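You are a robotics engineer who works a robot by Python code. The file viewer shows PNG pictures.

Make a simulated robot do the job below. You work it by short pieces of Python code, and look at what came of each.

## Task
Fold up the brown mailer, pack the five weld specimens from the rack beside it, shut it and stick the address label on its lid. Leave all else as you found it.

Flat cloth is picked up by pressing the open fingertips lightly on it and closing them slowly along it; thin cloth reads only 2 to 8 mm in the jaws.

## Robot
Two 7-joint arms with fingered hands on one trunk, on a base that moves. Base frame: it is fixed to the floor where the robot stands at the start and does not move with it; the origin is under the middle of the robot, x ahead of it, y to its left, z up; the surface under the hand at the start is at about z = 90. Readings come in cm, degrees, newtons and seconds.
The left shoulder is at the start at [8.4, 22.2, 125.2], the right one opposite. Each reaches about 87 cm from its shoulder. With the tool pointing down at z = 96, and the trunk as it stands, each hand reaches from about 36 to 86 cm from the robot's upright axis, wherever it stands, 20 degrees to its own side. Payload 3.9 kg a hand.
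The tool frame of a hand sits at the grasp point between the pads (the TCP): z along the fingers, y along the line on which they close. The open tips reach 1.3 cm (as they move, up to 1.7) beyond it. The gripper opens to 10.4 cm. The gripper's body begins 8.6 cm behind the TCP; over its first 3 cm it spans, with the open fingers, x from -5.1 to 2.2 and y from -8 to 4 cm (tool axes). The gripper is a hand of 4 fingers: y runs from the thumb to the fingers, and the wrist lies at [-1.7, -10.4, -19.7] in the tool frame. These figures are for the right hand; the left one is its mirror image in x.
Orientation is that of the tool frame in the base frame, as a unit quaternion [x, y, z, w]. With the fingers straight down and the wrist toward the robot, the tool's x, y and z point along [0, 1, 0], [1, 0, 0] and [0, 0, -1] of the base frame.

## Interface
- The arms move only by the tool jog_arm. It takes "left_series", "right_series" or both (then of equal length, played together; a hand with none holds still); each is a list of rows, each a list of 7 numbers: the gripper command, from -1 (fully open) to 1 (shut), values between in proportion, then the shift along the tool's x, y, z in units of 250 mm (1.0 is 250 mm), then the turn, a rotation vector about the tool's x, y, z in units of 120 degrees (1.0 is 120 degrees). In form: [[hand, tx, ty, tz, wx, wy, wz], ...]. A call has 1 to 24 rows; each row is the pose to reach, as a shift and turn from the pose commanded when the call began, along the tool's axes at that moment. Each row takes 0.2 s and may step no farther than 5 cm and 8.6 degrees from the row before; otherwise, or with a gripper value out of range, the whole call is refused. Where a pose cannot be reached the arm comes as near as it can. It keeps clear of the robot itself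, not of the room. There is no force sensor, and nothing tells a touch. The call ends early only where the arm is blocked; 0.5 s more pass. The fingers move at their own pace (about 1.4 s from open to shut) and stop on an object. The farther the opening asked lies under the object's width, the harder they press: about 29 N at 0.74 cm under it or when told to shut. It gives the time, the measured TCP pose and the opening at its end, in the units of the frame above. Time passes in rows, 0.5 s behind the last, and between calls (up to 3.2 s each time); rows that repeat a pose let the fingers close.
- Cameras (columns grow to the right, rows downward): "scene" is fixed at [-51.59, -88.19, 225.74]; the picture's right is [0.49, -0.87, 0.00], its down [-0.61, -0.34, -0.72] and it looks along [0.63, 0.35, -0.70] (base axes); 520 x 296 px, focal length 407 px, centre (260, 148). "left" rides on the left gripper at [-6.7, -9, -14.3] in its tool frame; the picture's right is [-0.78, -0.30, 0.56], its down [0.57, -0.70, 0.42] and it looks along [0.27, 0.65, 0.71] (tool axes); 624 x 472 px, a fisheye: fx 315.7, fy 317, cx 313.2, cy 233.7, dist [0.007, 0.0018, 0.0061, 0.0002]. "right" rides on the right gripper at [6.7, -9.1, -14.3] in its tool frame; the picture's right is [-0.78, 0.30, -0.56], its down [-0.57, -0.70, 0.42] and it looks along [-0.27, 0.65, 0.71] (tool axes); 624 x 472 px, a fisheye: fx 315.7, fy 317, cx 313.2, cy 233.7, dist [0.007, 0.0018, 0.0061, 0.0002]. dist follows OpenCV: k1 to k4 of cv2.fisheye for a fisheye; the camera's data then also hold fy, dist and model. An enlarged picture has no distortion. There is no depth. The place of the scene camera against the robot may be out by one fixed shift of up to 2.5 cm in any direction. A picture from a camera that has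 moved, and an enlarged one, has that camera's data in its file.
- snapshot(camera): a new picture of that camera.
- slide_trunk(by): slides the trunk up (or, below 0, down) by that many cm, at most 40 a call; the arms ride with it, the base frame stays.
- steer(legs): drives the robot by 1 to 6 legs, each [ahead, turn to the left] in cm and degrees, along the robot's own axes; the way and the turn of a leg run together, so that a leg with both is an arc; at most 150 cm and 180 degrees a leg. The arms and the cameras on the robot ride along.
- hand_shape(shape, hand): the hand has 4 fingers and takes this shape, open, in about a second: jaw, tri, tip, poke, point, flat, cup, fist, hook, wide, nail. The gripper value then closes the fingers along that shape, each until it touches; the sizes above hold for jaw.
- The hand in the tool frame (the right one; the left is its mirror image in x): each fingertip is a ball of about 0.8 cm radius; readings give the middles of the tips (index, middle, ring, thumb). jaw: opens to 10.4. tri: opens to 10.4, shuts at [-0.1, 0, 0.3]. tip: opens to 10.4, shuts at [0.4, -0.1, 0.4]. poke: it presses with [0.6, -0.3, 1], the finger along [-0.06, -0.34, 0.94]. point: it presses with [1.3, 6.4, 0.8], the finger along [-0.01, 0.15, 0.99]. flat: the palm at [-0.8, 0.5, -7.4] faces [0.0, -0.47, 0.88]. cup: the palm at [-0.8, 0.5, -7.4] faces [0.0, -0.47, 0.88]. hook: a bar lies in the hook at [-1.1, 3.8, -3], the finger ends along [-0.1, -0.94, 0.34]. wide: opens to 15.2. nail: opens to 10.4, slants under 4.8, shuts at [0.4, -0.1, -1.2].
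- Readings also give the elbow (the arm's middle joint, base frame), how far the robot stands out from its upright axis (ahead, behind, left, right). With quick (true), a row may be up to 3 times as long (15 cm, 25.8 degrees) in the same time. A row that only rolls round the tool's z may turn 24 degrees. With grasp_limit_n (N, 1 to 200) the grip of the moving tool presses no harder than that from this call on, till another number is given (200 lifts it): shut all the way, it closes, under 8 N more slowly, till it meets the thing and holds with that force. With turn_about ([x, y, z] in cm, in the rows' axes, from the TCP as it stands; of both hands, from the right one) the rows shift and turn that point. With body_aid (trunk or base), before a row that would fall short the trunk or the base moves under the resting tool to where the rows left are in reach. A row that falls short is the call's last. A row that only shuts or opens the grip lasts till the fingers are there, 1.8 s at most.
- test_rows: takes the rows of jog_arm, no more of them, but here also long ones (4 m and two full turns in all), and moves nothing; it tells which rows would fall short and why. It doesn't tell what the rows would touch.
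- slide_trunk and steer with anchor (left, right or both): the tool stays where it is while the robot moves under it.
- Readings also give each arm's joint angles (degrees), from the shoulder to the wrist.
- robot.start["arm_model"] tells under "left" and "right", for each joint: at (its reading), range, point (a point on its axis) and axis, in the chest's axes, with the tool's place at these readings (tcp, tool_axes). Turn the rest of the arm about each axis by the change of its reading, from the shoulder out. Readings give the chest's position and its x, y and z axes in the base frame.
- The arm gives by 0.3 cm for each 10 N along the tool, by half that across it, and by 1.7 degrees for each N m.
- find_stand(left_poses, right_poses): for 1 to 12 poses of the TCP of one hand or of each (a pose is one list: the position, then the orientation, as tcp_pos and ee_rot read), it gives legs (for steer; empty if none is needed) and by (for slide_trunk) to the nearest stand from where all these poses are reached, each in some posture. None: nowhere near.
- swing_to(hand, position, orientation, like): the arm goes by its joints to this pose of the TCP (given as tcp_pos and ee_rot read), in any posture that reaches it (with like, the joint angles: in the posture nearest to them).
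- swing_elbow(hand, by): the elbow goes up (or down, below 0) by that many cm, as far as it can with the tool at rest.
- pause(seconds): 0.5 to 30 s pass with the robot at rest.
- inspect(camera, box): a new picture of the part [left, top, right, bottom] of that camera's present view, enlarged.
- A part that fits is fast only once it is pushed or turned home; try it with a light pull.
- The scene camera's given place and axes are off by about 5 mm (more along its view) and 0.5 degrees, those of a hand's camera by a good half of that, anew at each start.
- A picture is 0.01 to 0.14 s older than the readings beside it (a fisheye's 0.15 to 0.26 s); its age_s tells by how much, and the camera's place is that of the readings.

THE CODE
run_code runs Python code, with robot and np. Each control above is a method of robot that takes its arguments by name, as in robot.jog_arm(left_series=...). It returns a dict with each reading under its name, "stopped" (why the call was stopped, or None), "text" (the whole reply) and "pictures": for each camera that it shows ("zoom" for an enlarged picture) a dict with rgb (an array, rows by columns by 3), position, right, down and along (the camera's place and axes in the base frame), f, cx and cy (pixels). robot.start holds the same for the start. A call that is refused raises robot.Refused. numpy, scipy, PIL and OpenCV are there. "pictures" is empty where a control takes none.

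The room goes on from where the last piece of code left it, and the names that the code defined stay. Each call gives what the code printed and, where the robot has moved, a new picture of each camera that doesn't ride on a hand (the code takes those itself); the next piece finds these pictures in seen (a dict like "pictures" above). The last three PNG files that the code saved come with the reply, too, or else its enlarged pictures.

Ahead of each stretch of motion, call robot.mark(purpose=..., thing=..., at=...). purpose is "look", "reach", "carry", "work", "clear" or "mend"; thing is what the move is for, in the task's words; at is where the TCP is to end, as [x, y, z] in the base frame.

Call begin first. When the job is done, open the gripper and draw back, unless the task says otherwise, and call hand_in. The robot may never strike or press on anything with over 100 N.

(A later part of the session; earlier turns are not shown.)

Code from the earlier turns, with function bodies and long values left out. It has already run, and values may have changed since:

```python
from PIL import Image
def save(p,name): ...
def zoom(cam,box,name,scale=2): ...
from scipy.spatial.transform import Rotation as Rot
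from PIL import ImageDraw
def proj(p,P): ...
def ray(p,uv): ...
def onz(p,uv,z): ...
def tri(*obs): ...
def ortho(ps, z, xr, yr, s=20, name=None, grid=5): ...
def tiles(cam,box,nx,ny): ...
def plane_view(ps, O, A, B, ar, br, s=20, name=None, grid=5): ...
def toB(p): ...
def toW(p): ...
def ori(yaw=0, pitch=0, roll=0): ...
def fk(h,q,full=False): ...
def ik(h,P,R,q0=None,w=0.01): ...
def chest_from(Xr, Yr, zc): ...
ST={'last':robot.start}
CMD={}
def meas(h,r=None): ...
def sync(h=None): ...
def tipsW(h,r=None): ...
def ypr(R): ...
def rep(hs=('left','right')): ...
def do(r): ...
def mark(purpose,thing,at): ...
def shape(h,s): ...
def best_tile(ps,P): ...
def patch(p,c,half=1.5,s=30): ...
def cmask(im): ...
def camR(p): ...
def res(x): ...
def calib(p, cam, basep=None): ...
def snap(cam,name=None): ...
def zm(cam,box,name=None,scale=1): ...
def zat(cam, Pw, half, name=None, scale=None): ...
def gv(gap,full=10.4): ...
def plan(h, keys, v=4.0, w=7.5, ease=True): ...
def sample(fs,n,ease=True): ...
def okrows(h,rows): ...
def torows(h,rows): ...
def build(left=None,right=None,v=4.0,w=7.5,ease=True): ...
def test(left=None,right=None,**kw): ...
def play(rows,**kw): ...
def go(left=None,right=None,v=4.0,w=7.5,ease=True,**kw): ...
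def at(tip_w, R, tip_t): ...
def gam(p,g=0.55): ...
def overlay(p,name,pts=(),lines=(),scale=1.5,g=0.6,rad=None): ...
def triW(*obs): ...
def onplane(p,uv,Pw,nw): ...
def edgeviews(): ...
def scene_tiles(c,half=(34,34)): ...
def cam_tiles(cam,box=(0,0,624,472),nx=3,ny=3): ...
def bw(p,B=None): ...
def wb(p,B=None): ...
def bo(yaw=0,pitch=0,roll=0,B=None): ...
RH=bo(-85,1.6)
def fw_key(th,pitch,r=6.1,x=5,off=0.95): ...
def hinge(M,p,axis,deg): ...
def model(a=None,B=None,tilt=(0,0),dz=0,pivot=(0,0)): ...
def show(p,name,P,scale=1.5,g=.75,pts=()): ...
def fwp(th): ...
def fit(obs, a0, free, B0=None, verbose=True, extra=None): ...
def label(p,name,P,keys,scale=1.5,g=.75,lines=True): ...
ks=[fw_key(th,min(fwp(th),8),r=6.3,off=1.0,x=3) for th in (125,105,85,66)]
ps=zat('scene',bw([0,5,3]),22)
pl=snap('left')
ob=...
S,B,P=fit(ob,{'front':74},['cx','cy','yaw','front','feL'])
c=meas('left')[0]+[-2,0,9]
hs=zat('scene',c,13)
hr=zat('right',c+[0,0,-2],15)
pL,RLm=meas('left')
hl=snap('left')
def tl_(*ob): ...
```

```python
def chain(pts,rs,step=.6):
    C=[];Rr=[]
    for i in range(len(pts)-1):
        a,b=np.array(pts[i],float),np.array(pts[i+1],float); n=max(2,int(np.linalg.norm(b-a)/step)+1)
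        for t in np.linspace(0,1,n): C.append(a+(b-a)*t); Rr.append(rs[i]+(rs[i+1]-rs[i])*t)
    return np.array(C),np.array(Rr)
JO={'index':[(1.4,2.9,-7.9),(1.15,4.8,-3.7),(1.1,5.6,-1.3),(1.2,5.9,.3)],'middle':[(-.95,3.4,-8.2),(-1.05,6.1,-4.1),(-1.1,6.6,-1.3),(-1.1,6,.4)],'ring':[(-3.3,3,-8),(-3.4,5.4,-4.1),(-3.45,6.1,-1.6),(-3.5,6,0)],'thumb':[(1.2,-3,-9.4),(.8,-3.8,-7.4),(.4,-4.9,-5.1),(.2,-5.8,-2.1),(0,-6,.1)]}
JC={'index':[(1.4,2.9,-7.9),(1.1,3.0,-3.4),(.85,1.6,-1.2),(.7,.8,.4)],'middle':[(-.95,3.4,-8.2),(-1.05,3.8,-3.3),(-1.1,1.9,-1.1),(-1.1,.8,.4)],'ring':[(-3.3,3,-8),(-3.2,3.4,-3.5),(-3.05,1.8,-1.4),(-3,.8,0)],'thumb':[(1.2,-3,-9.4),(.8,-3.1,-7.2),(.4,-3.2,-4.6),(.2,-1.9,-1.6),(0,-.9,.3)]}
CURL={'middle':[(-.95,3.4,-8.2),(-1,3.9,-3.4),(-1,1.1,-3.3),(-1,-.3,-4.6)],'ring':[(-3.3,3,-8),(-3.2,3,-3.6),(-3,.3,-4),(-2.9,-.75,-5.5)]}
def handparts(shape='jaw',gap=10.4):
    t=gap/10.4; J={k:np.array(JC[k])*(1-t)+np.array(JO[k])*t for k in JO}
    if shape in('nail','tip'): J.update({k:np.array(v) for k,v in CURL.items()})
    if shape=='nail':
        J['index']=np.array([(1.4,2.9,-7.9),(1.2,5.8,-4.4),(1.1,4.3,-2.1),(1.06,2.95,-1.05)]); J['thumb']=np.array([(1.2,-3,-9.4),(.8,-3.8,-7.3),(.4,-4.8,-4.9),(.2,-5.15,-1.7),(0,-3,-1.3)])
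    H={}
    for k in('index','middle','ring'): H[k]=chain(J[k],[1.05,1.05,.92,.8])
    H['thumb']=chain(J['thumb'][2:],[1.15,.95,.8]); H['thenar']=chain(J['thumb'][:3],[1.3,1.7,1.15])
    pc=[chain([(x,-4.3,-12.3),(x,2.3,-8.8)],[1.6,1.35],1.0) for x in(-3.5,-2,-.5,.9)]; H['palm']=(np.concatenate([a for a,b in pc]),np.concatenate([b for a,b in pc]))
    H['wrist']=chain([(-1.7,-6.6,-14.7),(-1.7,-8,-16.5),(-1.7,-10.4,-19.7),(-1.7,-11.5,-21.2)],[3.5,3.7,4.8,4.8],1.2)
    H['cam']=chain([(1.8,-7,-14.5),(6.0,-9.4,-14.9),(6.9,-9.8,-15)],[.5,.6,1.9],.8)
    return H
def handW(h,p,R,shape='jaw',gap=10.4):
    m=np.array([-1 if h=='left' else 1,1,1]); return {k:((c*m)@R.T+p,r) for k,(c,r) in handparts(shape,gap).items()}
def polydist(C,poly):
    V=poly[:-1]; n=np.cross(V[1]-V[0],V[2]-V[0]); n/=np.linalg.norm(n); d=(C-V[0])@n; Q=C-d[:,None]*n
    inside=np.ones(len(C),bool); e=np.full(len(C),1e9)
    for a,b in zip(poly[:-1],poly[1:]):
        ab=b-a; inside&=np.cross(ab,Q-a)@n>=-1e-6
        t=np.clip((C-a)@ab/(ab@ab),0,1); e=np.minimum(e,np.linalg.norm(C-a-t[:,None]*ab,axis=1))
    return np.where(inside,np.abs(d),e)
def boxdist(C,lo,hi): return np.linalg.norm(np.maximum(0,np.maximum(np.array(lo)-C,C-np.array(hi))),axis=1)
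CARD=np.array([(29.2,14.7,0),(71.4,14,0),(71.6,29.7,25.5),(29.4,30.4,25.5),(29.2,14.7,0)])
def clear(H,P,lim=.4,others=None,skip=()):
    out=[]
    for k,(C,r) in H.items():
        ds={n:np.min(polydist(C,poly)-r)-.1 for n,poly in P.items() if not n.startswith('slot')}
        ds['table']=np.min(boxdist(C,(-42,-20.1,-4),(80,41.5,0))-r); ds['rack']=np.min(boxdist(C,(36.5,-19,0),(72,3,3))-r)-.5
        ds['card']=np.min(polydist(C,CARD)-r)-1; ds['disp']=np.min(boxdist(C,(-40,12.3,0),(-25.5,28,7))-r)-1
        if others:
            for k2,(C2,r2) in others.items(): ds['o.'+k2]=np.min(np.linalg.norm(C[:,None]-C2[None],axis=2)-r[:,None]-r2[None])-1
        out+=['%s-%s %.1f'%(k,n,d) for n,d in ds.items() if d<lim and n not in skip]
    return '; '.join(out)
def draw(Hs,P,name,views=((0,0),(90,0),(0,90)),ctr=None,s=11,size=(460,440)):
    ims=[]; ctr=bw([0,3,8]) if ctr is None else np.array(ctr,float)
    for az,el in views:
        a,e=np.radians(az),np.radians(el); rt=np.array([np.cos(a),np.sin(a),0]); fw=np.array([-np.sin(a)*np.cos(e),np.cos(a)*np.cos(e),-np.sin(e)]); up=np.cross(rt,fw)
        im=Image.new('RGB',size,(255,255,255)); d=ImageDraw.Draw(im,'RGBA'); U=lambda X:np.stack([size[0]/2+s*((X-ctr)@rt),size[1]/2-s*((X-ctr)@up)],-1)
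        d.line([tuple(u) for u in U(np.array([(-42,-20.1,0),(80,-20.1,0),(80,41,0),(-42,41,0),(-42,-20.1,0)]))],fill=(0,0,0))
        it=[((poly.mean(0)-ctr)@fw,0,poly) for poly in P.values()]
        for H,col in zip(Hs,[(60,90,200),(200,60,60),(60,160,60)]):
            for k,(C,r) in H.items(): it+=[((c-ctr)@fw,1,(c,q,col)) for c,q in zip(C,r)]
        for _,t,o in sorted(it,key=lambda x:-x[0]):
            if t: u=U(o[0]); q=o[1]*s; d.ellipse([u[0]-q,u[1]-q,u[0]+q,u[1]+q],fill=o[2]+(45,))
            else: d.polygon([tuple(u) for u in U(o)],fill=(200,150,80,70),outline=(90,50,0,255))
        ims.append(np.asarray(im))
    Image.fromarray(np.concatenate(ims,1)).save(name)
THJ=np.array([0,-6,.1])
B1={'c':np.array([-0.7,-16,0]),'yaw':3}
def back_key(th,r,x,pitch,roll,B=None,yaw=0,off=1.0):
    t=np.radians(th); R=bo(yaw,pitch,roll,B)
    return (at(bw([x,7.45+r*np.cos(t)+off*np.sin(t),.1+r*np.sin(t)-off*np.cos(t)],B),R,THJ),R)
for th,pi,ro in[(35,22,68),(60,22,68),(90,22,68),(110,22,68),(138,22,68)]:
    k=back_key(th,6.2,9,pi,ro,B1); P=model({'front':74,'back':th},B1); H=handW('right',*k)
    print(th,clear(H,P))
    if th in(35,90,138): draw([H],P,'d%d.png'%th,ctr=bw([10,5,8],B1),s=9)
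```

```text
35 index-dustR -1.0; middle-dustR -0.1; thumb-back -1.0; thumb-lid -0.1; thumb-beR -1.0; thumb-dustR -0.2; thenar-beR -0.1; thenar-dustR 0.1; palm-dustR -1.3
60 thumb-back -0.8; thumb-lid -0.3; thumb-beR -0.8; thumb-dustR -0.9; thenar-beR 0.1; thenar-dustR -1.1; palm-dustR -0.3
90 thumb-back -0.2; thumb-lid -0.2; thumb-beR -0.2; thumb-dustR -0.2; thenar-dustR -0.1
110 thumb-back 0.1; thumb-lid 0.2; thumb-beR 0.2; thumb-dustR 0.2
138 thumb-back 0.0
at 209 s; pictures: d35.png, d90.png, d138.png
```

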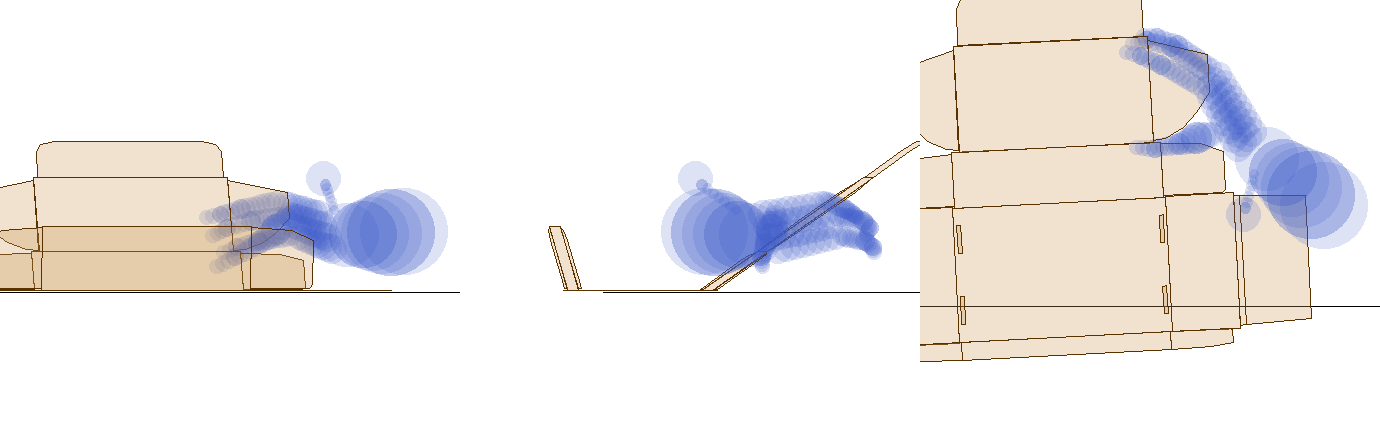

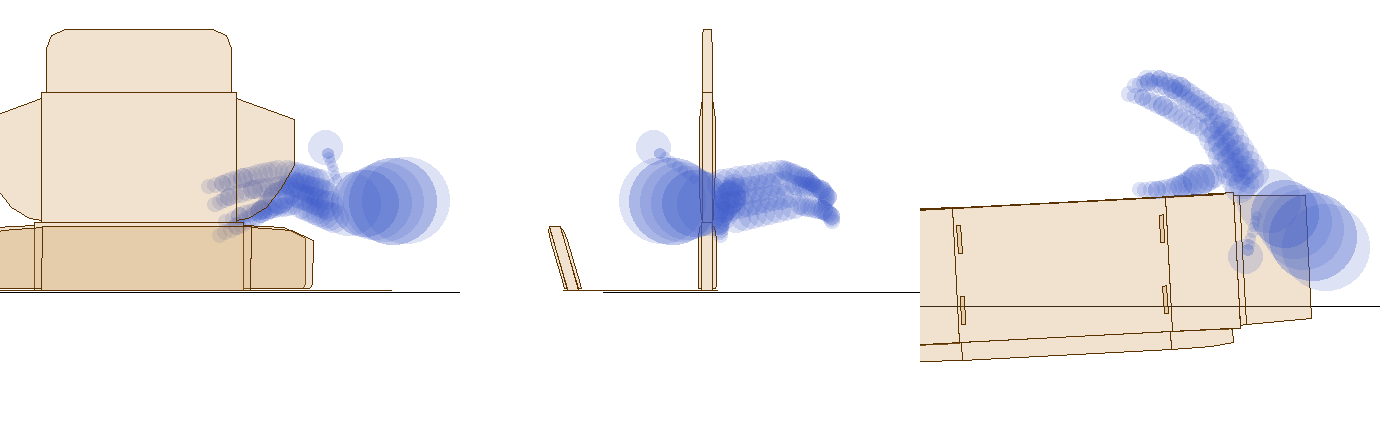

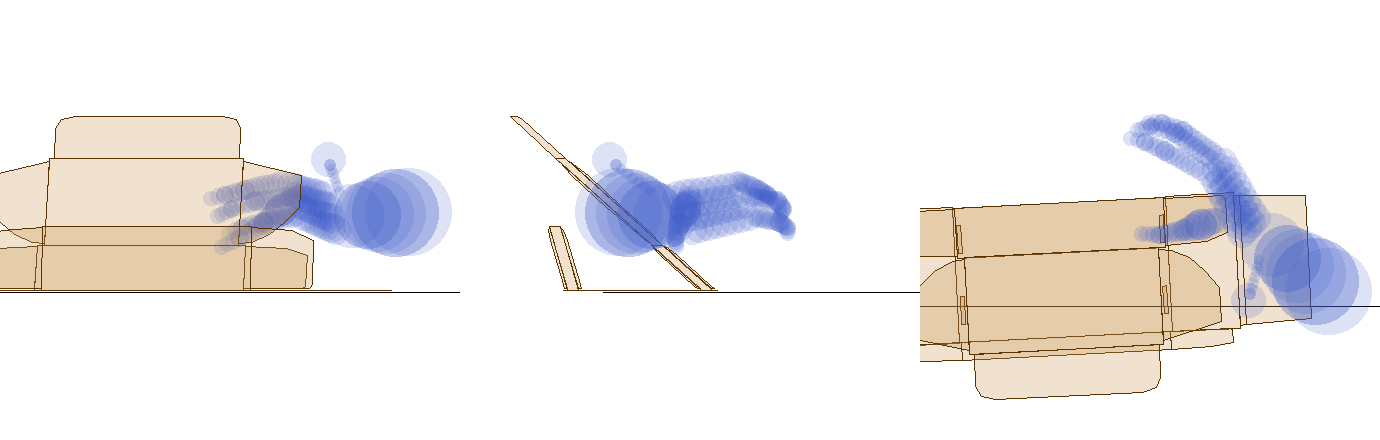

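```python
def fwall(r,x,th=73.5,B=None): t=np.radians(th); return bw([x,-7.45-r*np.cos(t)-.1,.1+r*np.sin(t)],B)
Rp=bo(0,16.5)
mark('reach','brown mailer: front wall',fwall(4.2,7))
go([(CMD['left'][0]+[0,0,2.4],RH)],[(fwall(9.3,6.5),Rp)]); shape('right','jaw')
go(None,[(fwall(4.2,7),Rp,gv(3.0))],v=2)
go(None,[(fwall(4.2,7),Rp,1.0)],grasp_limit_n=12); rep(['right'])
B2={'c':np.array([-0.7,-17.3,0]),'yaw':0.0}
mark('carry','brown mailer',fwall(4.2,7,B=B2))
go(None,[(fwall(4.2,7,B=B2),bo(0,16.5,B=B2))],v=1,w=2); rep(['right'])
BX=B2; P=model({'front':73.5}); ps=zat('scene',bw([0,5,3]),22); pl=snap('left'); show(ps,'z1.png',P,2.4); show(pl,'l.png',P,2);
```

```text
right tcp [  7.29 -22.99   4.24] ypr [ 6.4 16.5  0.1] dev [0.1  0.07 0.11] 0.3 gap 0.17 jaw
   tips(tool) [[0.64, 0.57, 0.34], [-1.11, 0.61, 0.37], [-2.94, 0.65, 0.0], [-0.04, -0.93, 0.18]] 
   tips(W) [[6.58, -22.42, 4.08], [8.32, -22.18, 4.06], [10.14, -22.04, 4.42], [7.42, -23.82, 3.8]] 
   q [25.2, 38.2, -68.0, 128.1, -14.8, -82.8, 75.6] elbow [ 43. -49.  14.]
right tcp [  6.27 -25.93   4.3 ] ypr [ 0.2 16.6 -0. ] dev [-0.03  0.11  0.17] 0.2 gap 0.17 jaw
   tips(tool) [[0.72, 0.57, 0.43], [-1.11, 0.61, 0.37], [-3.04, 0.65, -0.01], [0.02, -1.01, 0.16]] 
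   tips(W) [[5.55, -25.27, 4.05], [7.38, -25.24, 4.12], [9.31, -25.3, 4.5], [6.25, -26.86, 3.86]] 
   q [23.2, 32.6, -71.6, 128.2, -21.4, -92.7, 78.9] elbow [ 41. -49.  11.]
at 218 s; pictures: scene, z1.png, l.png
```

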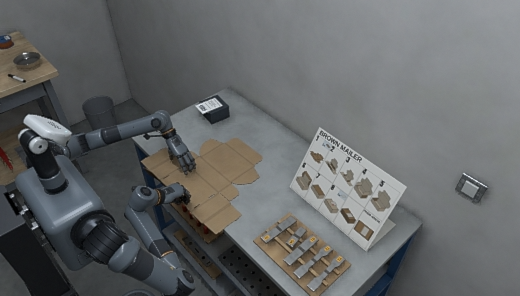

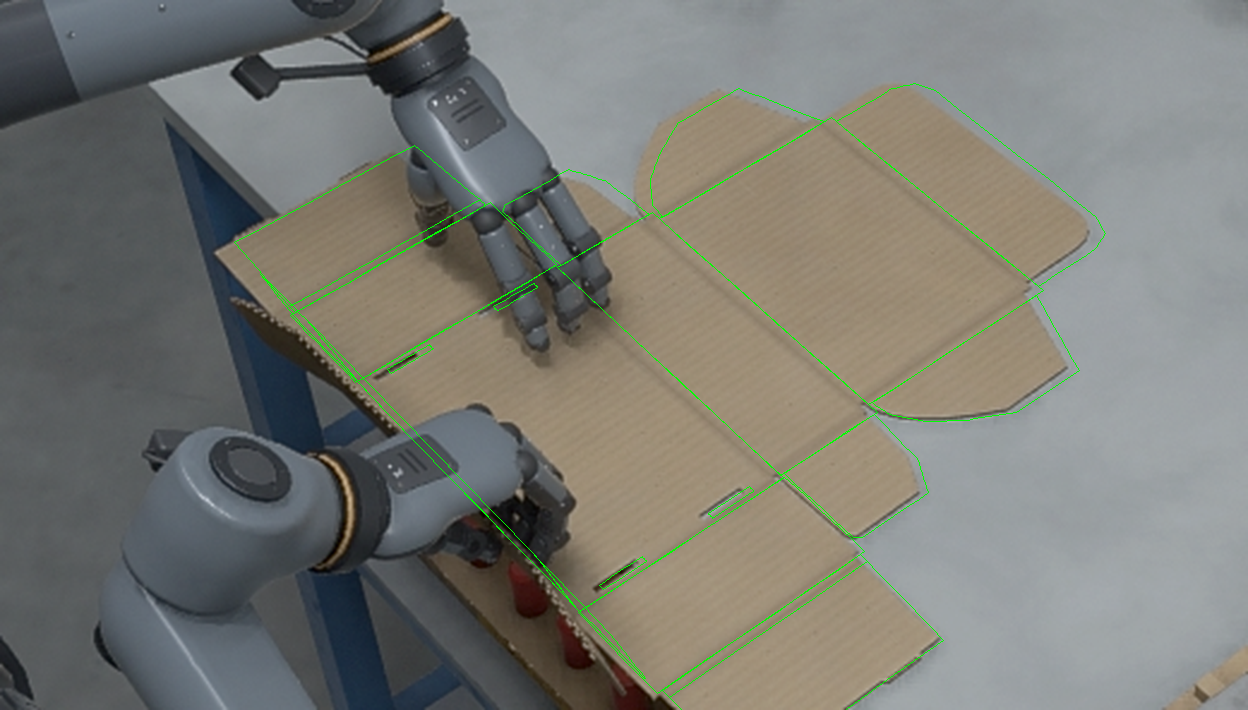

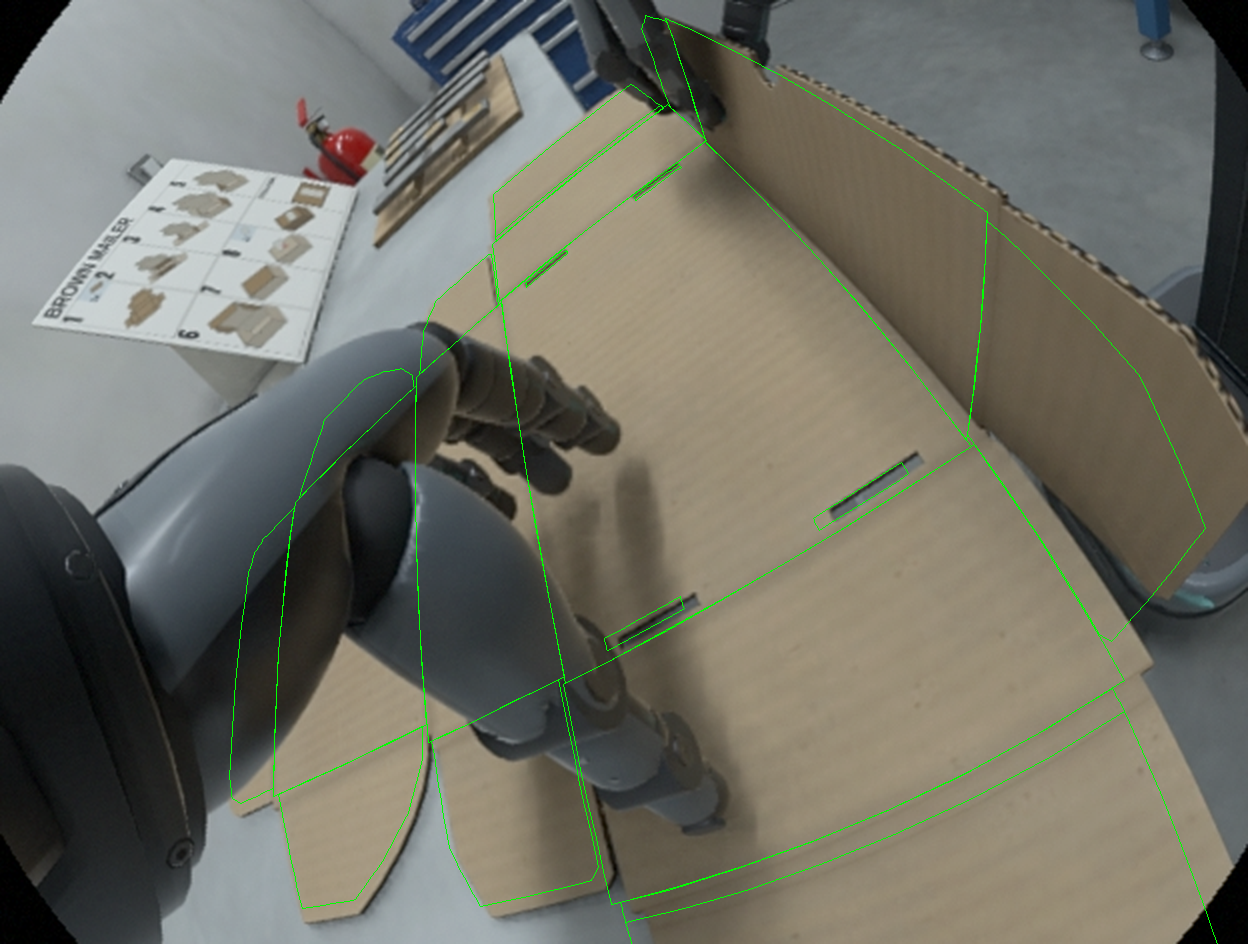

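```python
ob=[(pl,2,'slotL0',0,(917,452)),(pl,2,'slotL0',2,(832,522)),(pl,2,'front',3,(1003,197)),(pl,2,'sideL',1,(1153,663)),(pl,2,'beL',3,(493,917)),(pl,2,'dustL',4,(362,914)),(pl,2,'dustL',5,(305,923)),
(ps,2.4,'inR',2,(940,636)),(ps,2.4,'beR',3,(918,492)),(ps,2.4,'dustR',5,(1067,368)),(ps,2.4,'dustR',4,(1007,410)),(ps,2.4,'dustL',5,(722,90)),(ps,2.4,'inL',1,(215,253))]
S,B,P=fit(ob,{'front':74},['cx','cy','yaw','front']); BX=B
def clear(H,P,lim=.4,others=None,skip=()):
    out=[]
    for k,(C,r) in H.items():
        ds={n:np.min(polydist(C,poly)-r)-.1 for n,poly in P.items() if not n.startswith('slot')}
        ds['table']=np.min(boxdist(C,(-42,-20.1,-4),(80,41.5,0))-r); ds['rack']=np.min(boxdist(C,(39,-19,0),(74,6,3))-r)-.5
        ds['card']=np.min(polydist(C,CARD)-r)-1; ds['disp']=np.min(boxdist(C,(-40,12.3,0),(-25.5,28,7))-r)-1
        if others:
            for k2,(C2,r2) in others.items(): ds['o.'+k2]=np.min(np.linalg.norm(C[:,None]-C2[None],axis=2)-r[:,None]-r2[None])-1
        out+=['%s-%s %.1f'%(k,n,d) for n,d in ds.items() if d<lim and n not in skip]
    return '; '.join(out)
EDGE=-20.1
def rock(p,R,deg):
    Q=Rot.from_euler('x',deg,degrees=True).as_matrix(); e=np.array([0,EDGE,0]); return (e+Q@(np.array(p)-e),Q@R)
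TH9=np.array([0,-5.3,.2])
Rs=bo(0,5); ps0=at(bw([1,-5.8,.97]),Rs,TH9)
ye=EDGE-BX['c'][1]
for tau in (0,26):
    P=model({'front':74,'back':-8*(tau>0),'lid':-4*(tau>0)},BX,(tau,0),0,(0,ye)); HL=handW('left',*rock(ps0,Rs,tau),gap=9); print('left',tau,clear(HL,P))
for pi,ro,yw,z in[(14,68,0,3.0),(14,68,-10,3.0),(10,72,-10,3.3),(18,66,0,2.6)]:
  for x in (21.5,15,9):
    R=bo(yw,pi,ro); p=at(bw([x,12.6,z]),R,THJ); H=handW('right',p,R); print(pi,ro,yw,x,clear(H,P,others=HL))
R=bo(0,14,68); H=handW('right',at(bw([9,12.6,3]),R,THJ),R); draw([H,HL],P,'d1.png',ctr=bw([10,5,8]),s=9)
for th in (30,45,60,80,100):
    P=model({'front':74,'back':th})
    print(th,clear(handW('right',*back_key(th,6.0,9,14,68,off=1.2)),P))
```

```text
{'cx': -0.93, 'cy': -17.8, 'yaw': 1.02, 'front': 75.56} res [0.19 0.29 0.07 0.06 0.19 0.26 0.31 0.05 0.23 0.18 0.07 0.11 0.42]
left 0 thumb-base -0.0
left 26 thumb-base -0.0
14 68 0 21.5 wrist-rack -0.7
14 68 0 15 index-dustR 0.0
14 68 0 9 index-lid 0.3; index-dustR -1.0; middle-dustR 0.0; thumb-beR -0.2; thenar-beR -1.0; thenar-dustR 0.2; palm-dustR -0.9; wrist-inR -1.3
14 68 -10 21.5 wrist-rack -0.6
14 68 -10 15 thumb-beR 0.0; thenar-beR 0.1; wrist-inR 0.3
14 68 -10 9 index-dustR -1.1; middle-dustR 0.1; thumb-beR -0.5; thenar-beR -1.5; palm-dustR 0.2; wrist-inR -1.2
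10 72 -10 21.5 wrist-rack -1.3
10 72 -10 15 thumb-beR 0.2; wrist-inR 0.4
10 72 -10 9 index-dustR -1.0; thumb-beR -0.3; thenar-beR -1.7; palm-dustR -0.0; wrist-inR -1.8
18 66 0 21.5 wrist-rack -0.9
18 66 0 15 index-dustR -0.4
18 66 0 9 index-lid -0.2; index-dustR -1.1; middle-dustR -0.5; thumb-beR -0.1; thenar-beR -1.3; thenar-dustR 0.4; palm-dustR -1.3; wrist-inR -1.6
30 index-dustR -1.1; thumb-back -0.9; thumb-lid 0.0; thumb-beR -1.1; thumb-dustR -0.3; thenar-beR -0.4; thenar-dustR -0.0; palm-dustR -1.0
45 thumb-back -0.7; thumb-lid -0.1; thumb-beR -0.9; thumb-dustR -0.6; thenar-beR -0.3; thenar-dustR -0.8; palm-dustR -0.7
60 thumb-back -0.5; thumb-lid -0.1; thumb-beR -0.5; thumb-dustR -0.6; thenar-beR 0.1; thenar-dustR -1.1
80 thumb-back -0.1; thumb-lid 0.1; thumb-beR -0.0; thumb-dustR 0.0; thenar-dustR 0.0
100 thumb-back 0.3; thumb-lid 0.4; thumb-beR 0.4
at 218 s; pictures: d1.png
```

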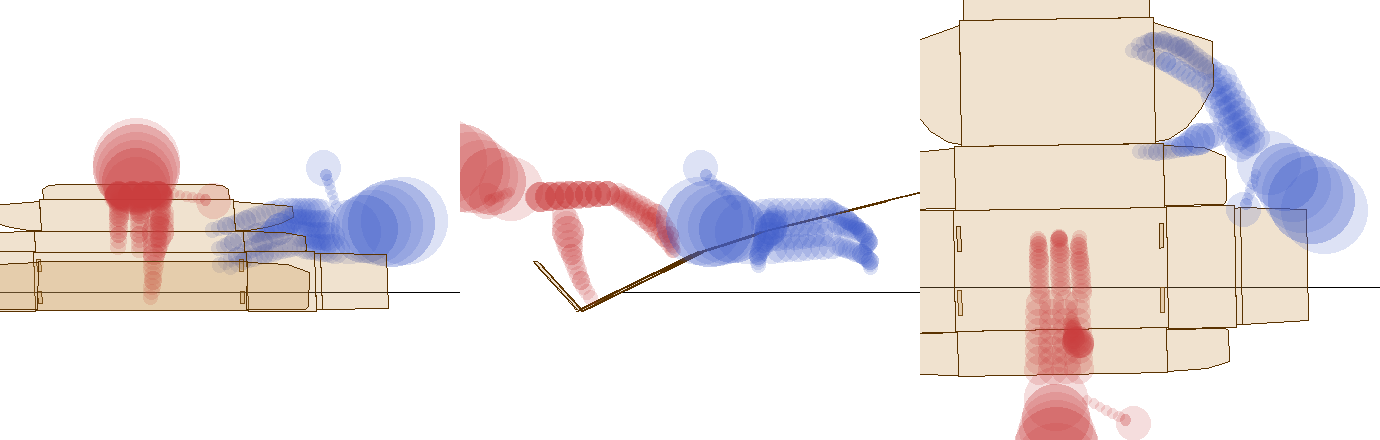

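```python
def checkpath(h,keys,P,shape='jaw',lim=.3,others=None,skip=(),n=14,**kw):
    f,l=plan(h,keys,**kw)
    for t in np.linspace(0,1,n):
        p,R,g=f(t); s=clear(handW(h,p,R,shape,(1-g)/2*10.4),P,lim,others,skip)
        if s: print('  %s t=%.2f'%(h,t),np.round(wb(p),1),s)
Rb=bo(0,14,68)
P=model({'front':75.5,'feL':-10,'feR':-10})
pr_,Rr_=CMD['right']
kr=[(pr_,Rr_,gv(3.5)),(fwall(10,7.5),Rr_,gv(6)),(bw([17,4,12]),bo(0,15,35),-1),(at(bw([20.8,13.2,6]),bo(0,14,64),THJ),bo(0,14,64)),(at(bw([20.5,13.6,4.0]),bo(0,14,66),THJ),bo(0,14,66))]
kl=[(CMD['left'][0]+[0,0,.3],RH,None,.1),(bw([-7,0,4.5]),bo(-45,3),gv(9)),(at(bw([1,-5.6,3.0]),Rs,TH9),Rs),(at(bw([1,-5.7,1.3]),Rs,TH9),Rs,None,1.2)]
checkpath('right',kr,P); checkpath('left',kl,P); test(kl,kr)
rows=build(kl,kr)
for a,b in zip(rows['left'],rows['right']):
    s=clear(handW('left',a[0],a[1]),{},1,handW('right',b[0],b[1]),skip=('table',))
    if s: print(np.round(wb(a[0])),np.round(wb(b[0])),s)
```

```text
right t=0.00 [ 7.1 -8.4  4.1] index-front 0.0; middle-front -0.0; ring-front -0.1; thumb-front -0.1
18 rows: every row is in reach
left fingertips at the last pose, as now bent (base frame): [[39.0, -8.1, 92.2], [39.8, -5.9, 92.0], [40.6, -3.7, 92.3], [28.1, -3.4, 91.2]]
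right fingertips at the last pose, as now bent (base frame): [[47.3, -29.4, 96.1], [47.5, -30.4, 94.6], [47.6, -31.5, 93.0], [45.9, -29.5, 95.2]]
at 218 s; pictures: scene
```

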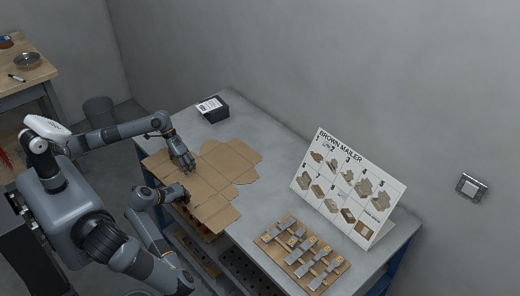

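```python
mark('reach','brown mailer: back wall',kr[-1][0])
go(None,[(pr_,Rr_,gv(3.0))],grasp_limit_n=200)
go(kl,kr[1:]); rep()
P=model({'front':75.5}); show(zat('scene',bw([5,5,3]),24),'z1.png',P,2.2); show(snap('left'),'l.png',P,1.5); show(snap('right'),'r.png',P,1.5);
```

```text
left tcp [ 1.000e-02 -1.818e+01  1.910e+00] ypr [0.9 5.  0.2] dev [-0.07  0.04 -0.05] 0.2 gap 9.07 jaw
   tips(tool) [[-1.13, 4.86, 0.64], [1.03, 5.15, 0.43], [3.46, 5.3, 0.11], [0.02, -5.36, 0.35]] 
   tips(W) [[1.06, -13.26, 1.69], [-1.1, -13.03, 1.93], [-3.53, -12.95, 2.27], [0.08, -23.49, 1.1]] 
   q [14.1, 23.3, -45.8, 118.6, -7.9, -85.4, 55.0] elbow [-26. -52.   8.]
right tcp [19.32  2.01  5.51] ypr [ 1.  13.8 66.1] dev [0.   0.03 0.02] 0.2 gap 10.07 jaw
   tips(tool) [[1.2, 5.82, 0.27], [-1.04, 5.96, 0.45], [-3.52, 5.98, -0.02], [0.02, -6.0, 0.08]] 
   tips(W) [[18.5, 7.41, 7.86], [19.23, 8.06, 5.83], [20.66, 8.6, 3.82], [19.34, -3.82, 4.06]] 
   q [33.8, 35.8, -23.1, 68.0, 116.9, -36.6, -11.1] elbow [ 42. -44.  17.]
at 224 s; pictures: scene, z1.png, l.png, r.png
```

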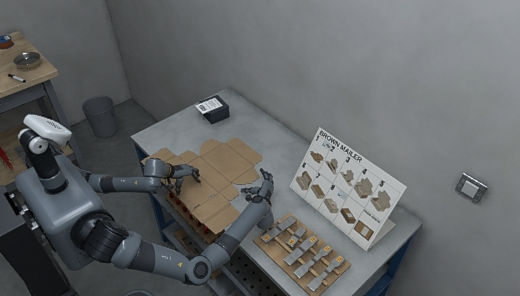

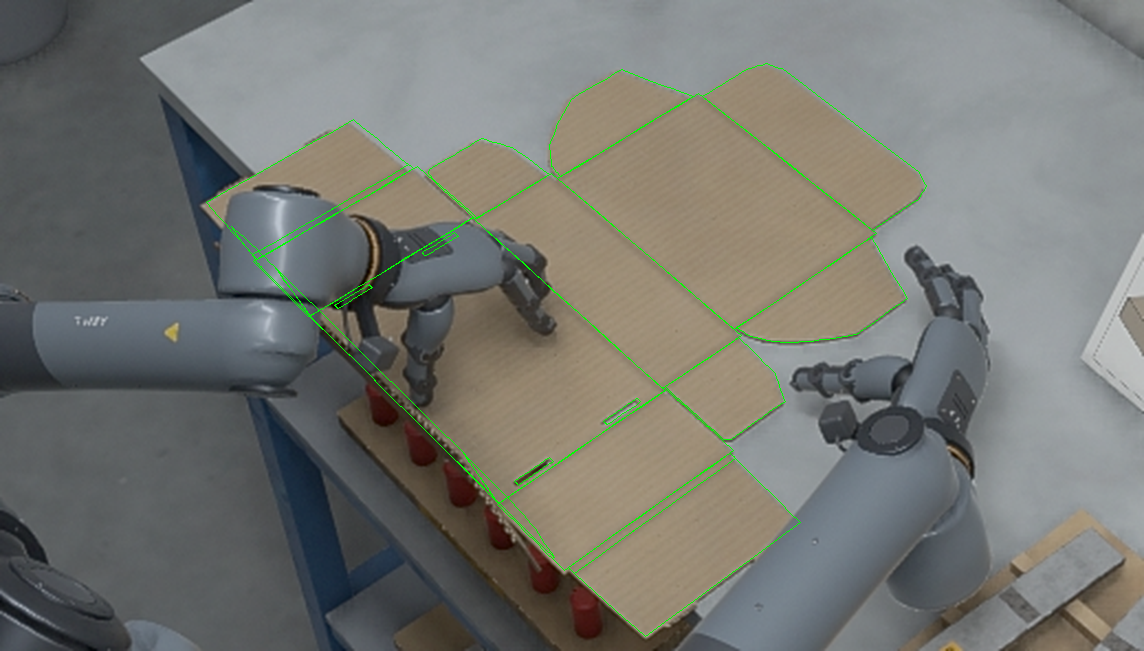

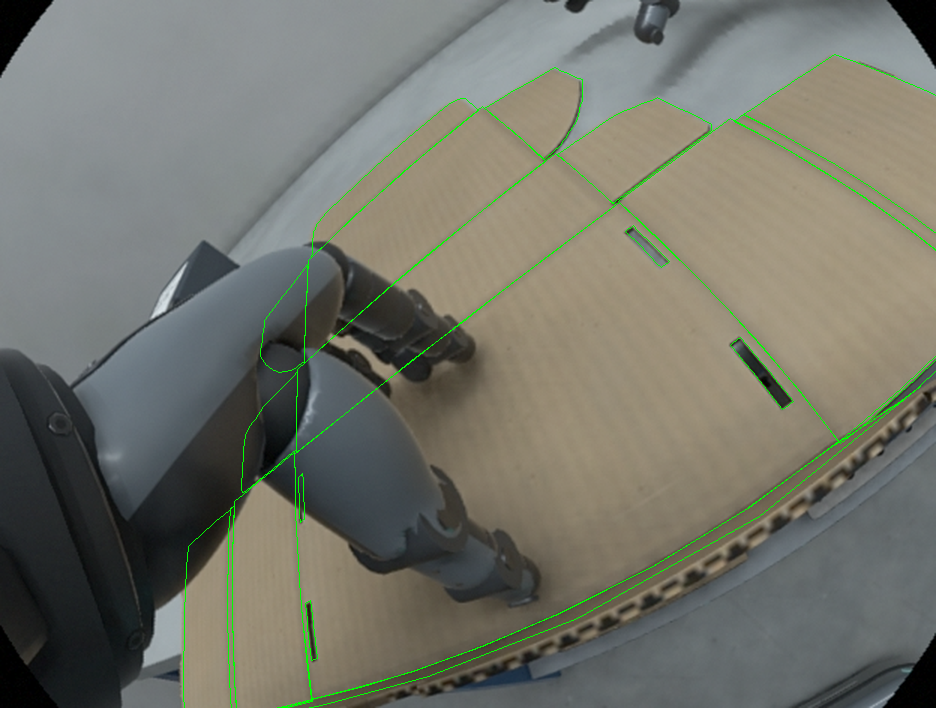

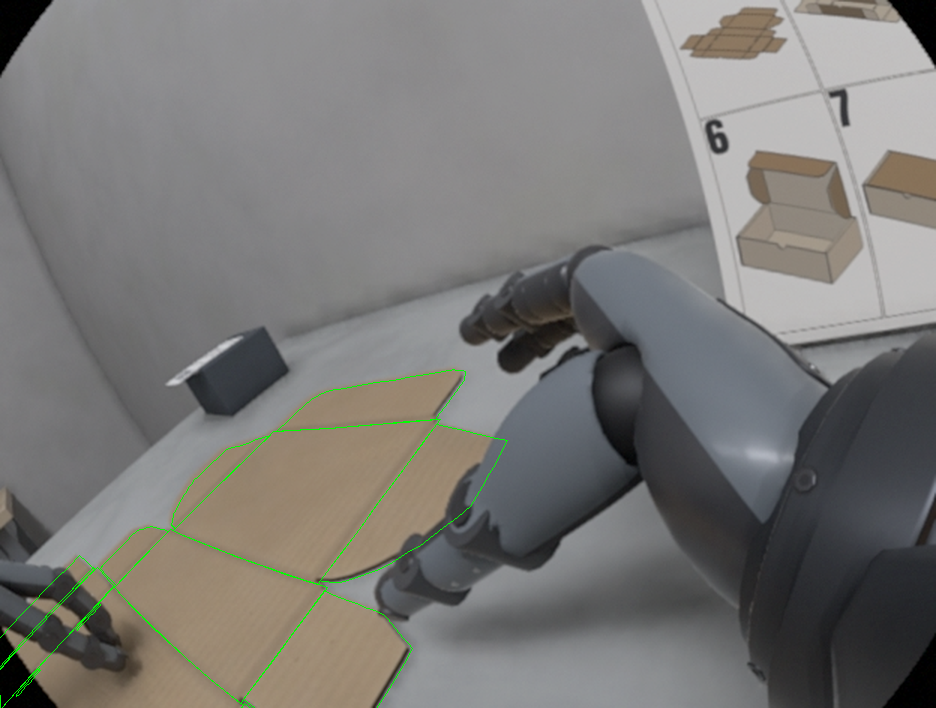

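```python
ps0=CMD['left'][0]+[0,0,-.1]
kl=[rock(ps0,Rs,t) for t in (0,6,12,18,25)]
test(kl)
mark('work','brown mailer: rock it over the bench edge',kl[-1][0])
go(kl,w=4); rep(['left'])
ye=EDGE-BX['c'][1]
P=model({'front':73,'back':0},BX,(25,0),0,(0,ye)); ps=zat('scene',bw([5,5,5]),24); pl=snap('left'); pr=snap('right'); show(ps,'z1.png',P,2.2); show(pl,'l.png',P,1.5); show(pr,'r.png',P,1.5);
```

```text
5 rows: every row is in reach
left fingertips at the last pose, as now bent (base frame): [[36.8, -7.3, 94.3], [37.7, -5.2, 94.6], [38.3, -3.0, 94.9], [28.6, -3.5, 89.4]]
left tcp [  0.05 -19.31   2.49] ypr [ 1.2 30.2 -0.6] dev [-0.04 -0.13  0.01] 0.2 gap 9.09 jaw
   tips(tool) [[-1.13, 4.86, 0.64], [1.17, 5.35, 0.36], [3.46, 5.3, 0.11], [0.02, -5.36, 0.35]] 
   tips(W) [[1.08, -14.77, 4.39], [-1.22, -14.52, 4.86], [-3.51, -14.73, 5.03], [0.13, -23.76, -0.51]] 
   q [3.8, 30.2, -54.0, 118.4, -41.8, -65.8, 73.6] elbow [-29. -58.   9.]
at 226 s; pictures: scene, z1.png, l.png, r.png
```

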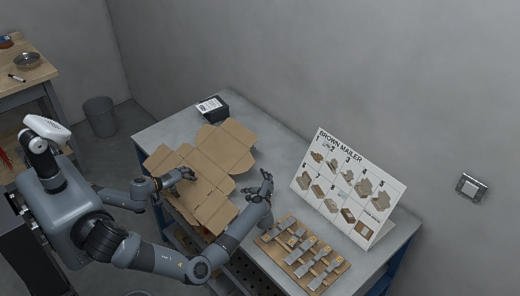

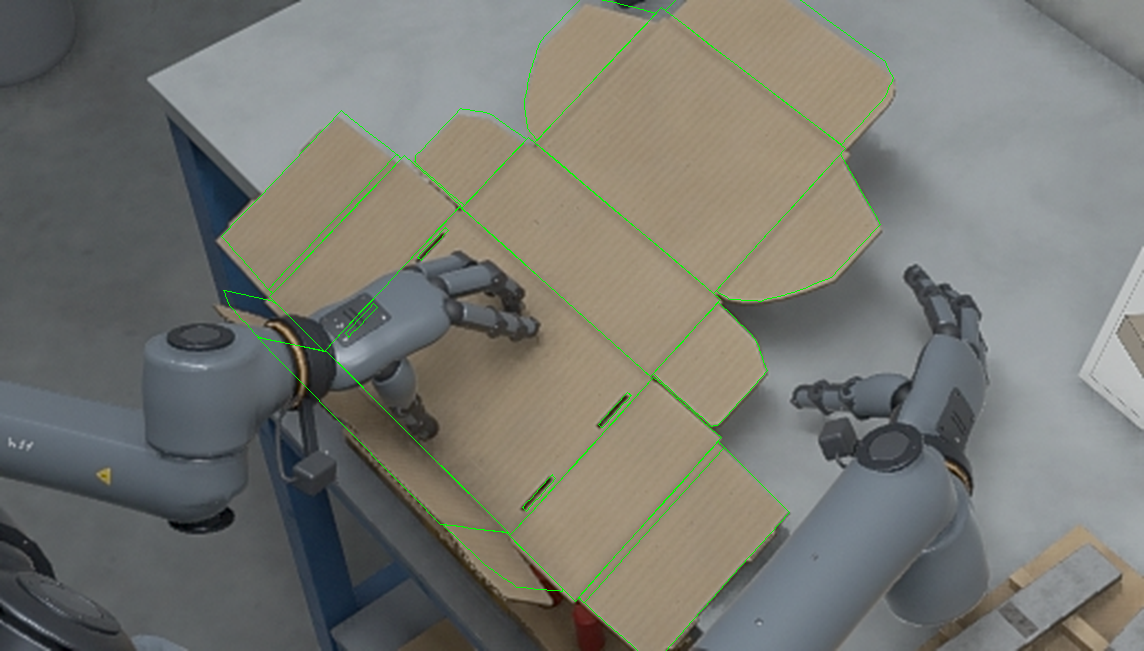

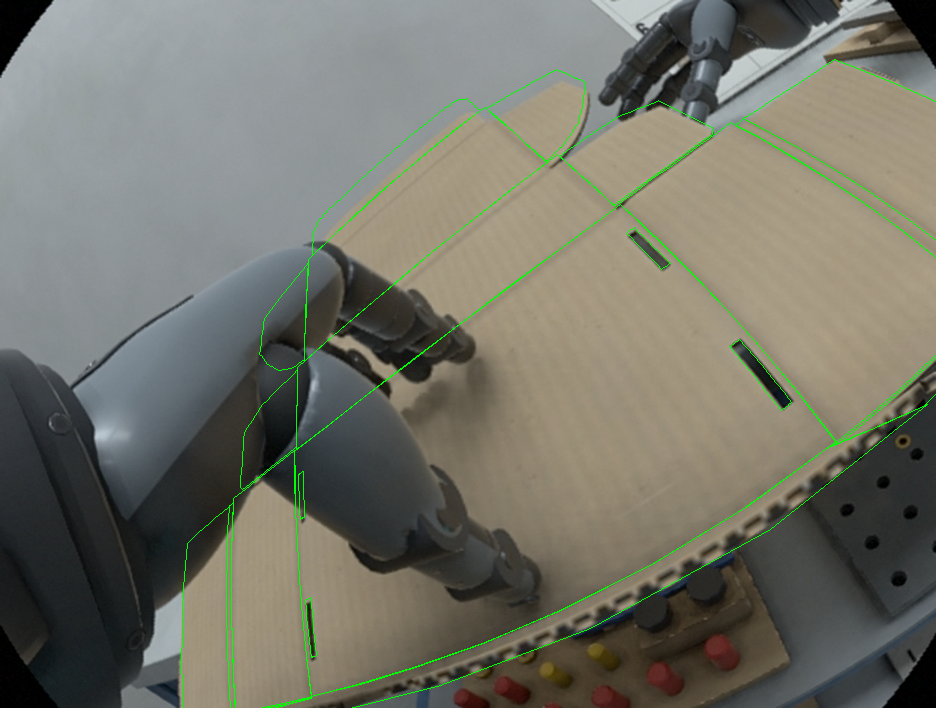

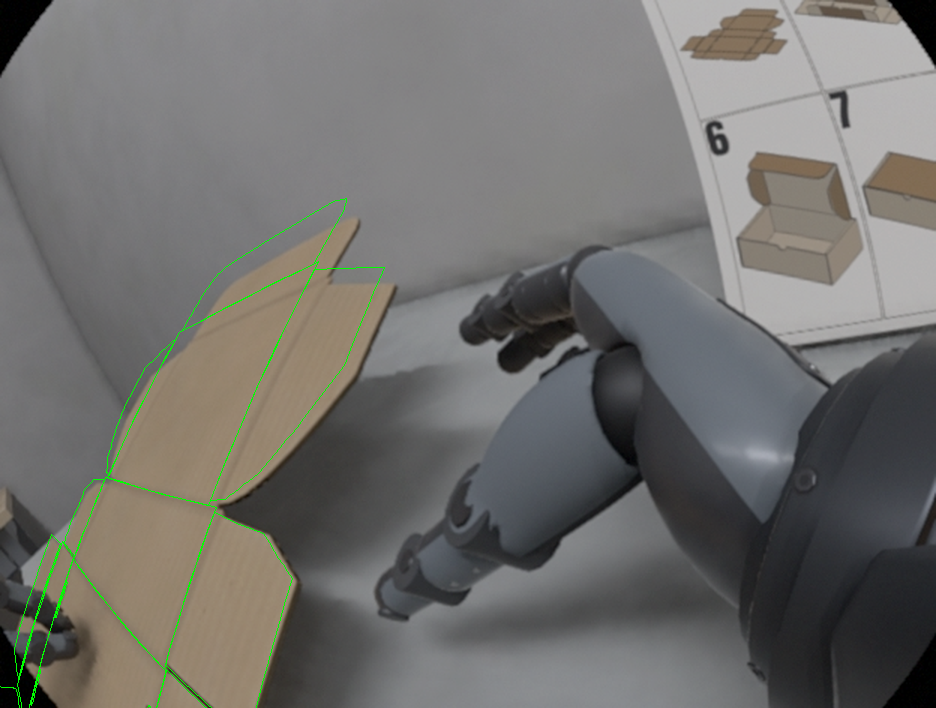

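```python
Rb=bo(0,14,68)
kr=[(at(bw([15,14,3.9]),Rb,THJ),Rb),(at(bw([10.5,14,3.7]),Rb,THJ),Rb)]
P=model({'front':73,'back':-1.5,'lid':-2},BX,(24.5,0),0,(0,ye)); checkpath('right',kr,P,n=5)
mark('reach','brown mailer: back wall',kr[-1][0])
go(None,kr,v=2.5)
IX9=np.array([-1.13,4.9,.62]); Rh=bo(0,-1)
pfin=at(bw([2.1,4.6,.05]),Rh,IX9)
kl=[rock(ps0,Rs,18),rock(ps0+[0,0,-.2],bo(0,3),10),(at(bw([2.1,4.55,1.1]),bo(0,1.5),IX9),bo(0,1.5)),(pfin,Rh)]
kr=[back_key(38,6.3,8.8,14,68,off=1.3)]
mark('work','brown mailer: fold up the back wall',kr[-1][0])
go(kl,kr,v=1,w=3.5); rep()
P=model({'front':73,'back':38}); ps=zat('scene',bw([5,5,5]),24); pl=snap('left'); pr=snap('right'); show(ps,'z1.png',P,2.2); show(pl,'l.png',P,1.5); show(pr,'r.png',P,1.5);
```

```text
right t=0.75 [13.1 19.8  5.3] index-dustR 0.2
  right t=1.00 [10.6 19.8  5.2] index-dustR -0.9; palm-dustR -0.3
left tcp [  0.06 -17.95   1.51] ypr [1.3 0.7 0.2] dev [0.01 0.12 0.75] 1.7 gap 8.95 jaw
   tips(tool) [[-1.15, 5.32, 0.42], [1.0, 5.17, 0.34], [3.46, 5.3, 0.11], [0.01, -5.33, 0.28]] 
   tips(W) [[1.09, -12.6, 1.15], [-1.05, -12.8, 1.24], [-3.52, -12.73, 1.48], [0.17, -23.28, 1.16]] 
   q [16.0, 21.8, -44.0, 116.5, -3.2, -88.4, 53.4] elbow [-24. -51.   9.]
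right tcp [7.94 1.32 4.44] ypr [ 1.4 14.5 68.2] dev [ 0.31 -0.06 -0.  ] 0.7 gap 9.39 jaw
   tips(tool) [[1.2, 5.82, 0.27], [-1.04, 5.96, 0.45], [-3.52, 5.98, -0.02], [-0.08, -6.14, 0.13]] 
   tips(W) [[7.11, 6.68, 6.88], [7.76, 7.37, 4.84], [9.11, 7.96, 2.79], [7.99, -4.59, 2.78]] 
   q [36.0, 27.4, -31.0, 69.9, 112.1, -25.5, -7.7] elbow [ 38. -42.  16.]
at 231 s; pictures: scene, z1.png, l.png, r.png
```

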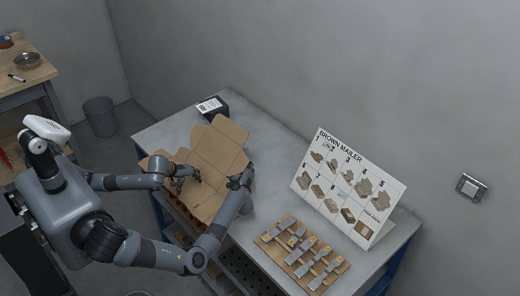

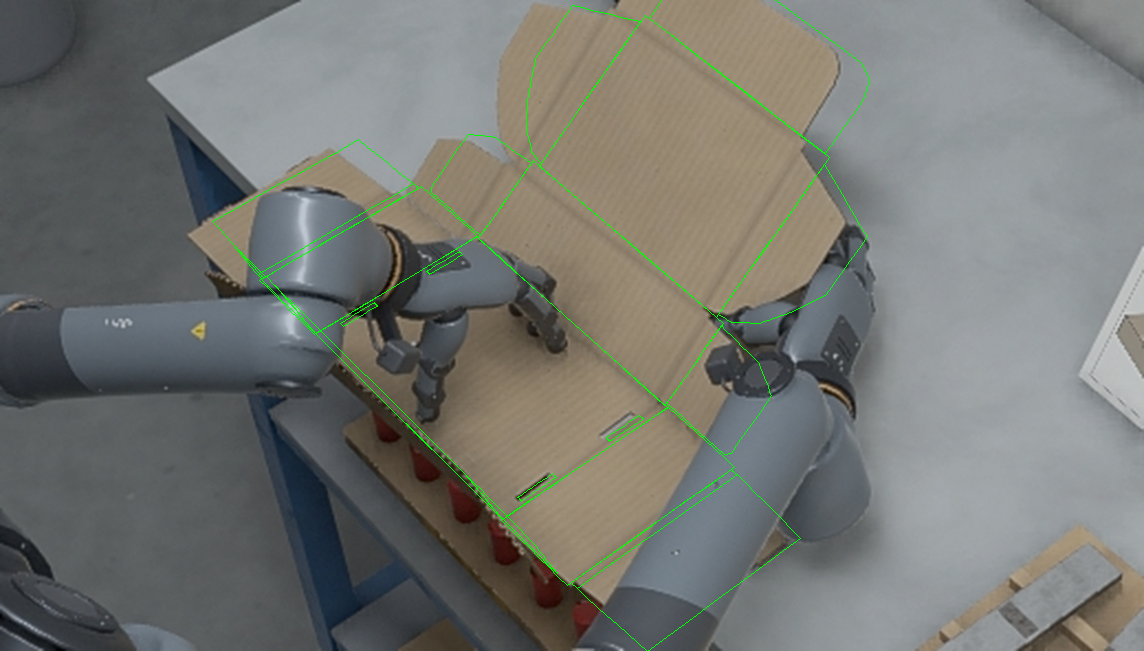

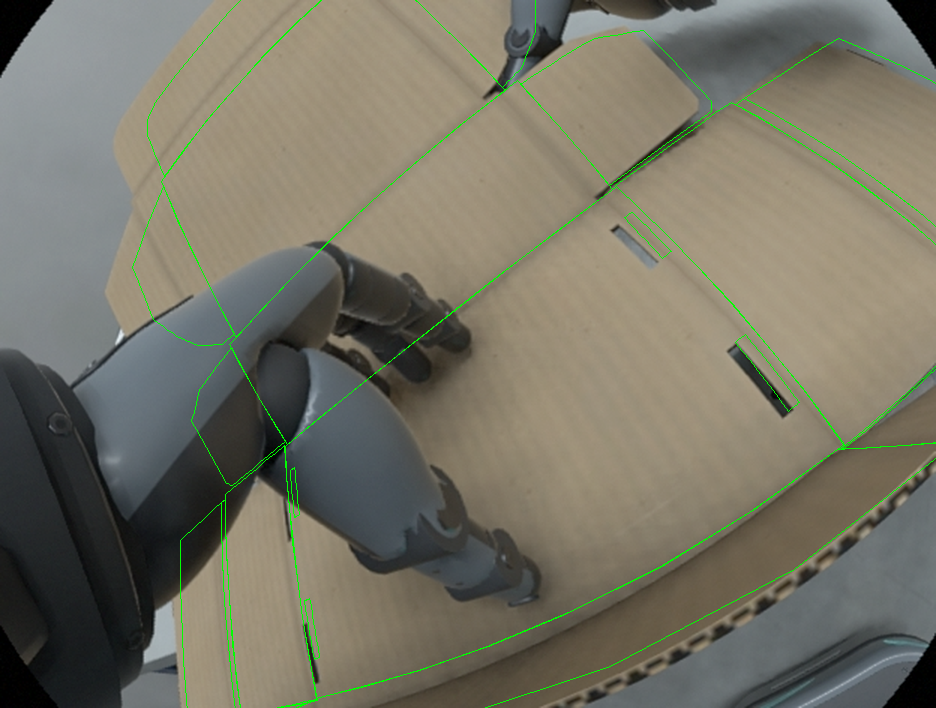

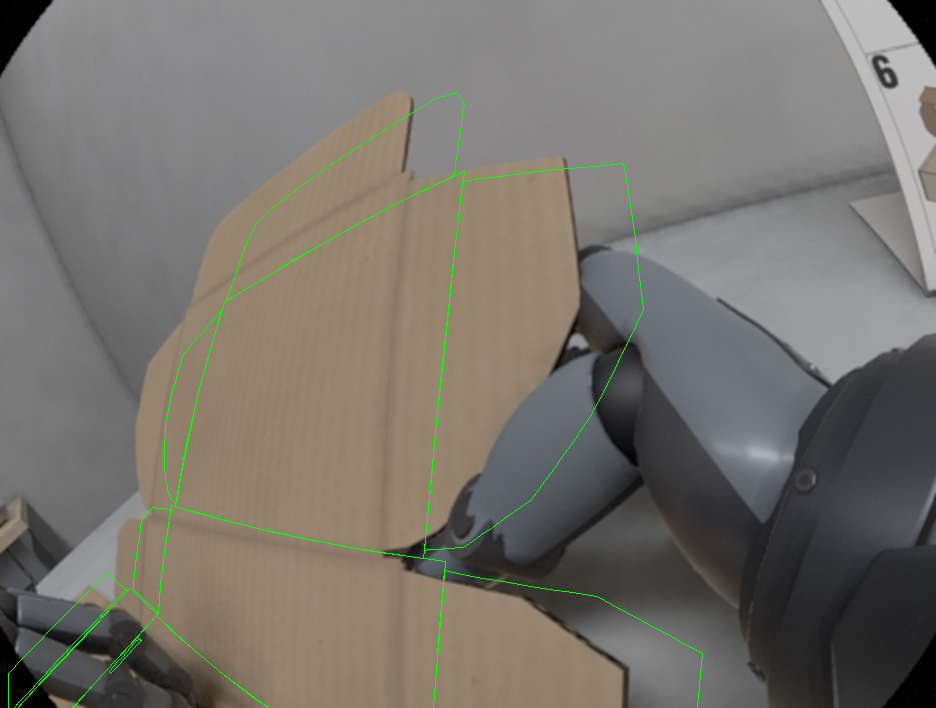

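```python
ob=[(pl,1.5,'slotR0',0,(783,417)),(pl,1.5,'slotR0',2,(737,344)),(pl,1.5,'slotR1',0,(653,268)),(pl,1.5,'slotR1',2,(618,225)),(pl,1.5,'beR',3,(625,27)),(pl,1.5,'beR',2,(697,100)),(pl,1.5,'inR',2,(826,42)),(pl,1.5,'dustL',5,(105,292)),
(ps,2.2,'inL',1,(188,236)),(ps,2.2,'inL',2,(329,149)),(ps,2.2,'beL',3,(437,139)),(ps,2.2,'dustL',5,(534,4)),(ps,2.2,'dustR',5,(847,225)),(ps,2.2,'lid',2,(803,148)),
(pr,1.5,'dustR',5,(563,156)),(pr,1.5,'lid',2,(412,171)),(pr,1.5,'beR',3,(627,667)),(pr,1.5,'beR',4,(524,598)),(pr,1.5,'lid',1,(386,553))]
S,B,P=fit(ob,{'front':72,'back':38},['cx','cy','yaw','back','lid','beR','dustR','tx']); BX=B
print('thumb',np.round(wb(tipsW('right')[3]),2),'left',np.round([wb(t) for t in tipsW('left')],1))
show(ps,'z1.png',P,2.2); show(pr,'r.png',P,1.5);
```

```text
{'cx': -1.34, 'cy': -18.6, 'yaw': 4.08, 'back': 41.47, 'lid': 0.02, 'beR': 11.08, 'dustR': 0.19, 'tx': -0.27} res [0.18 0.16 0.08 0.16 0.1  0.2  0.34 0.32 0.07 0.09 0.24 0.16 0.28 0.35
 0.12 0.11 0.04 0.05 0.27]
thumb [10.3  13.31  2.78] left [[ 2.9  5.8  1.2]
 [ 0.7  5.8  1.2]
 [-1.8  6.   1.5]
 [ 1.2 -4.8  1.2]]
at 231 s; pictures: z1.png, r.png
```

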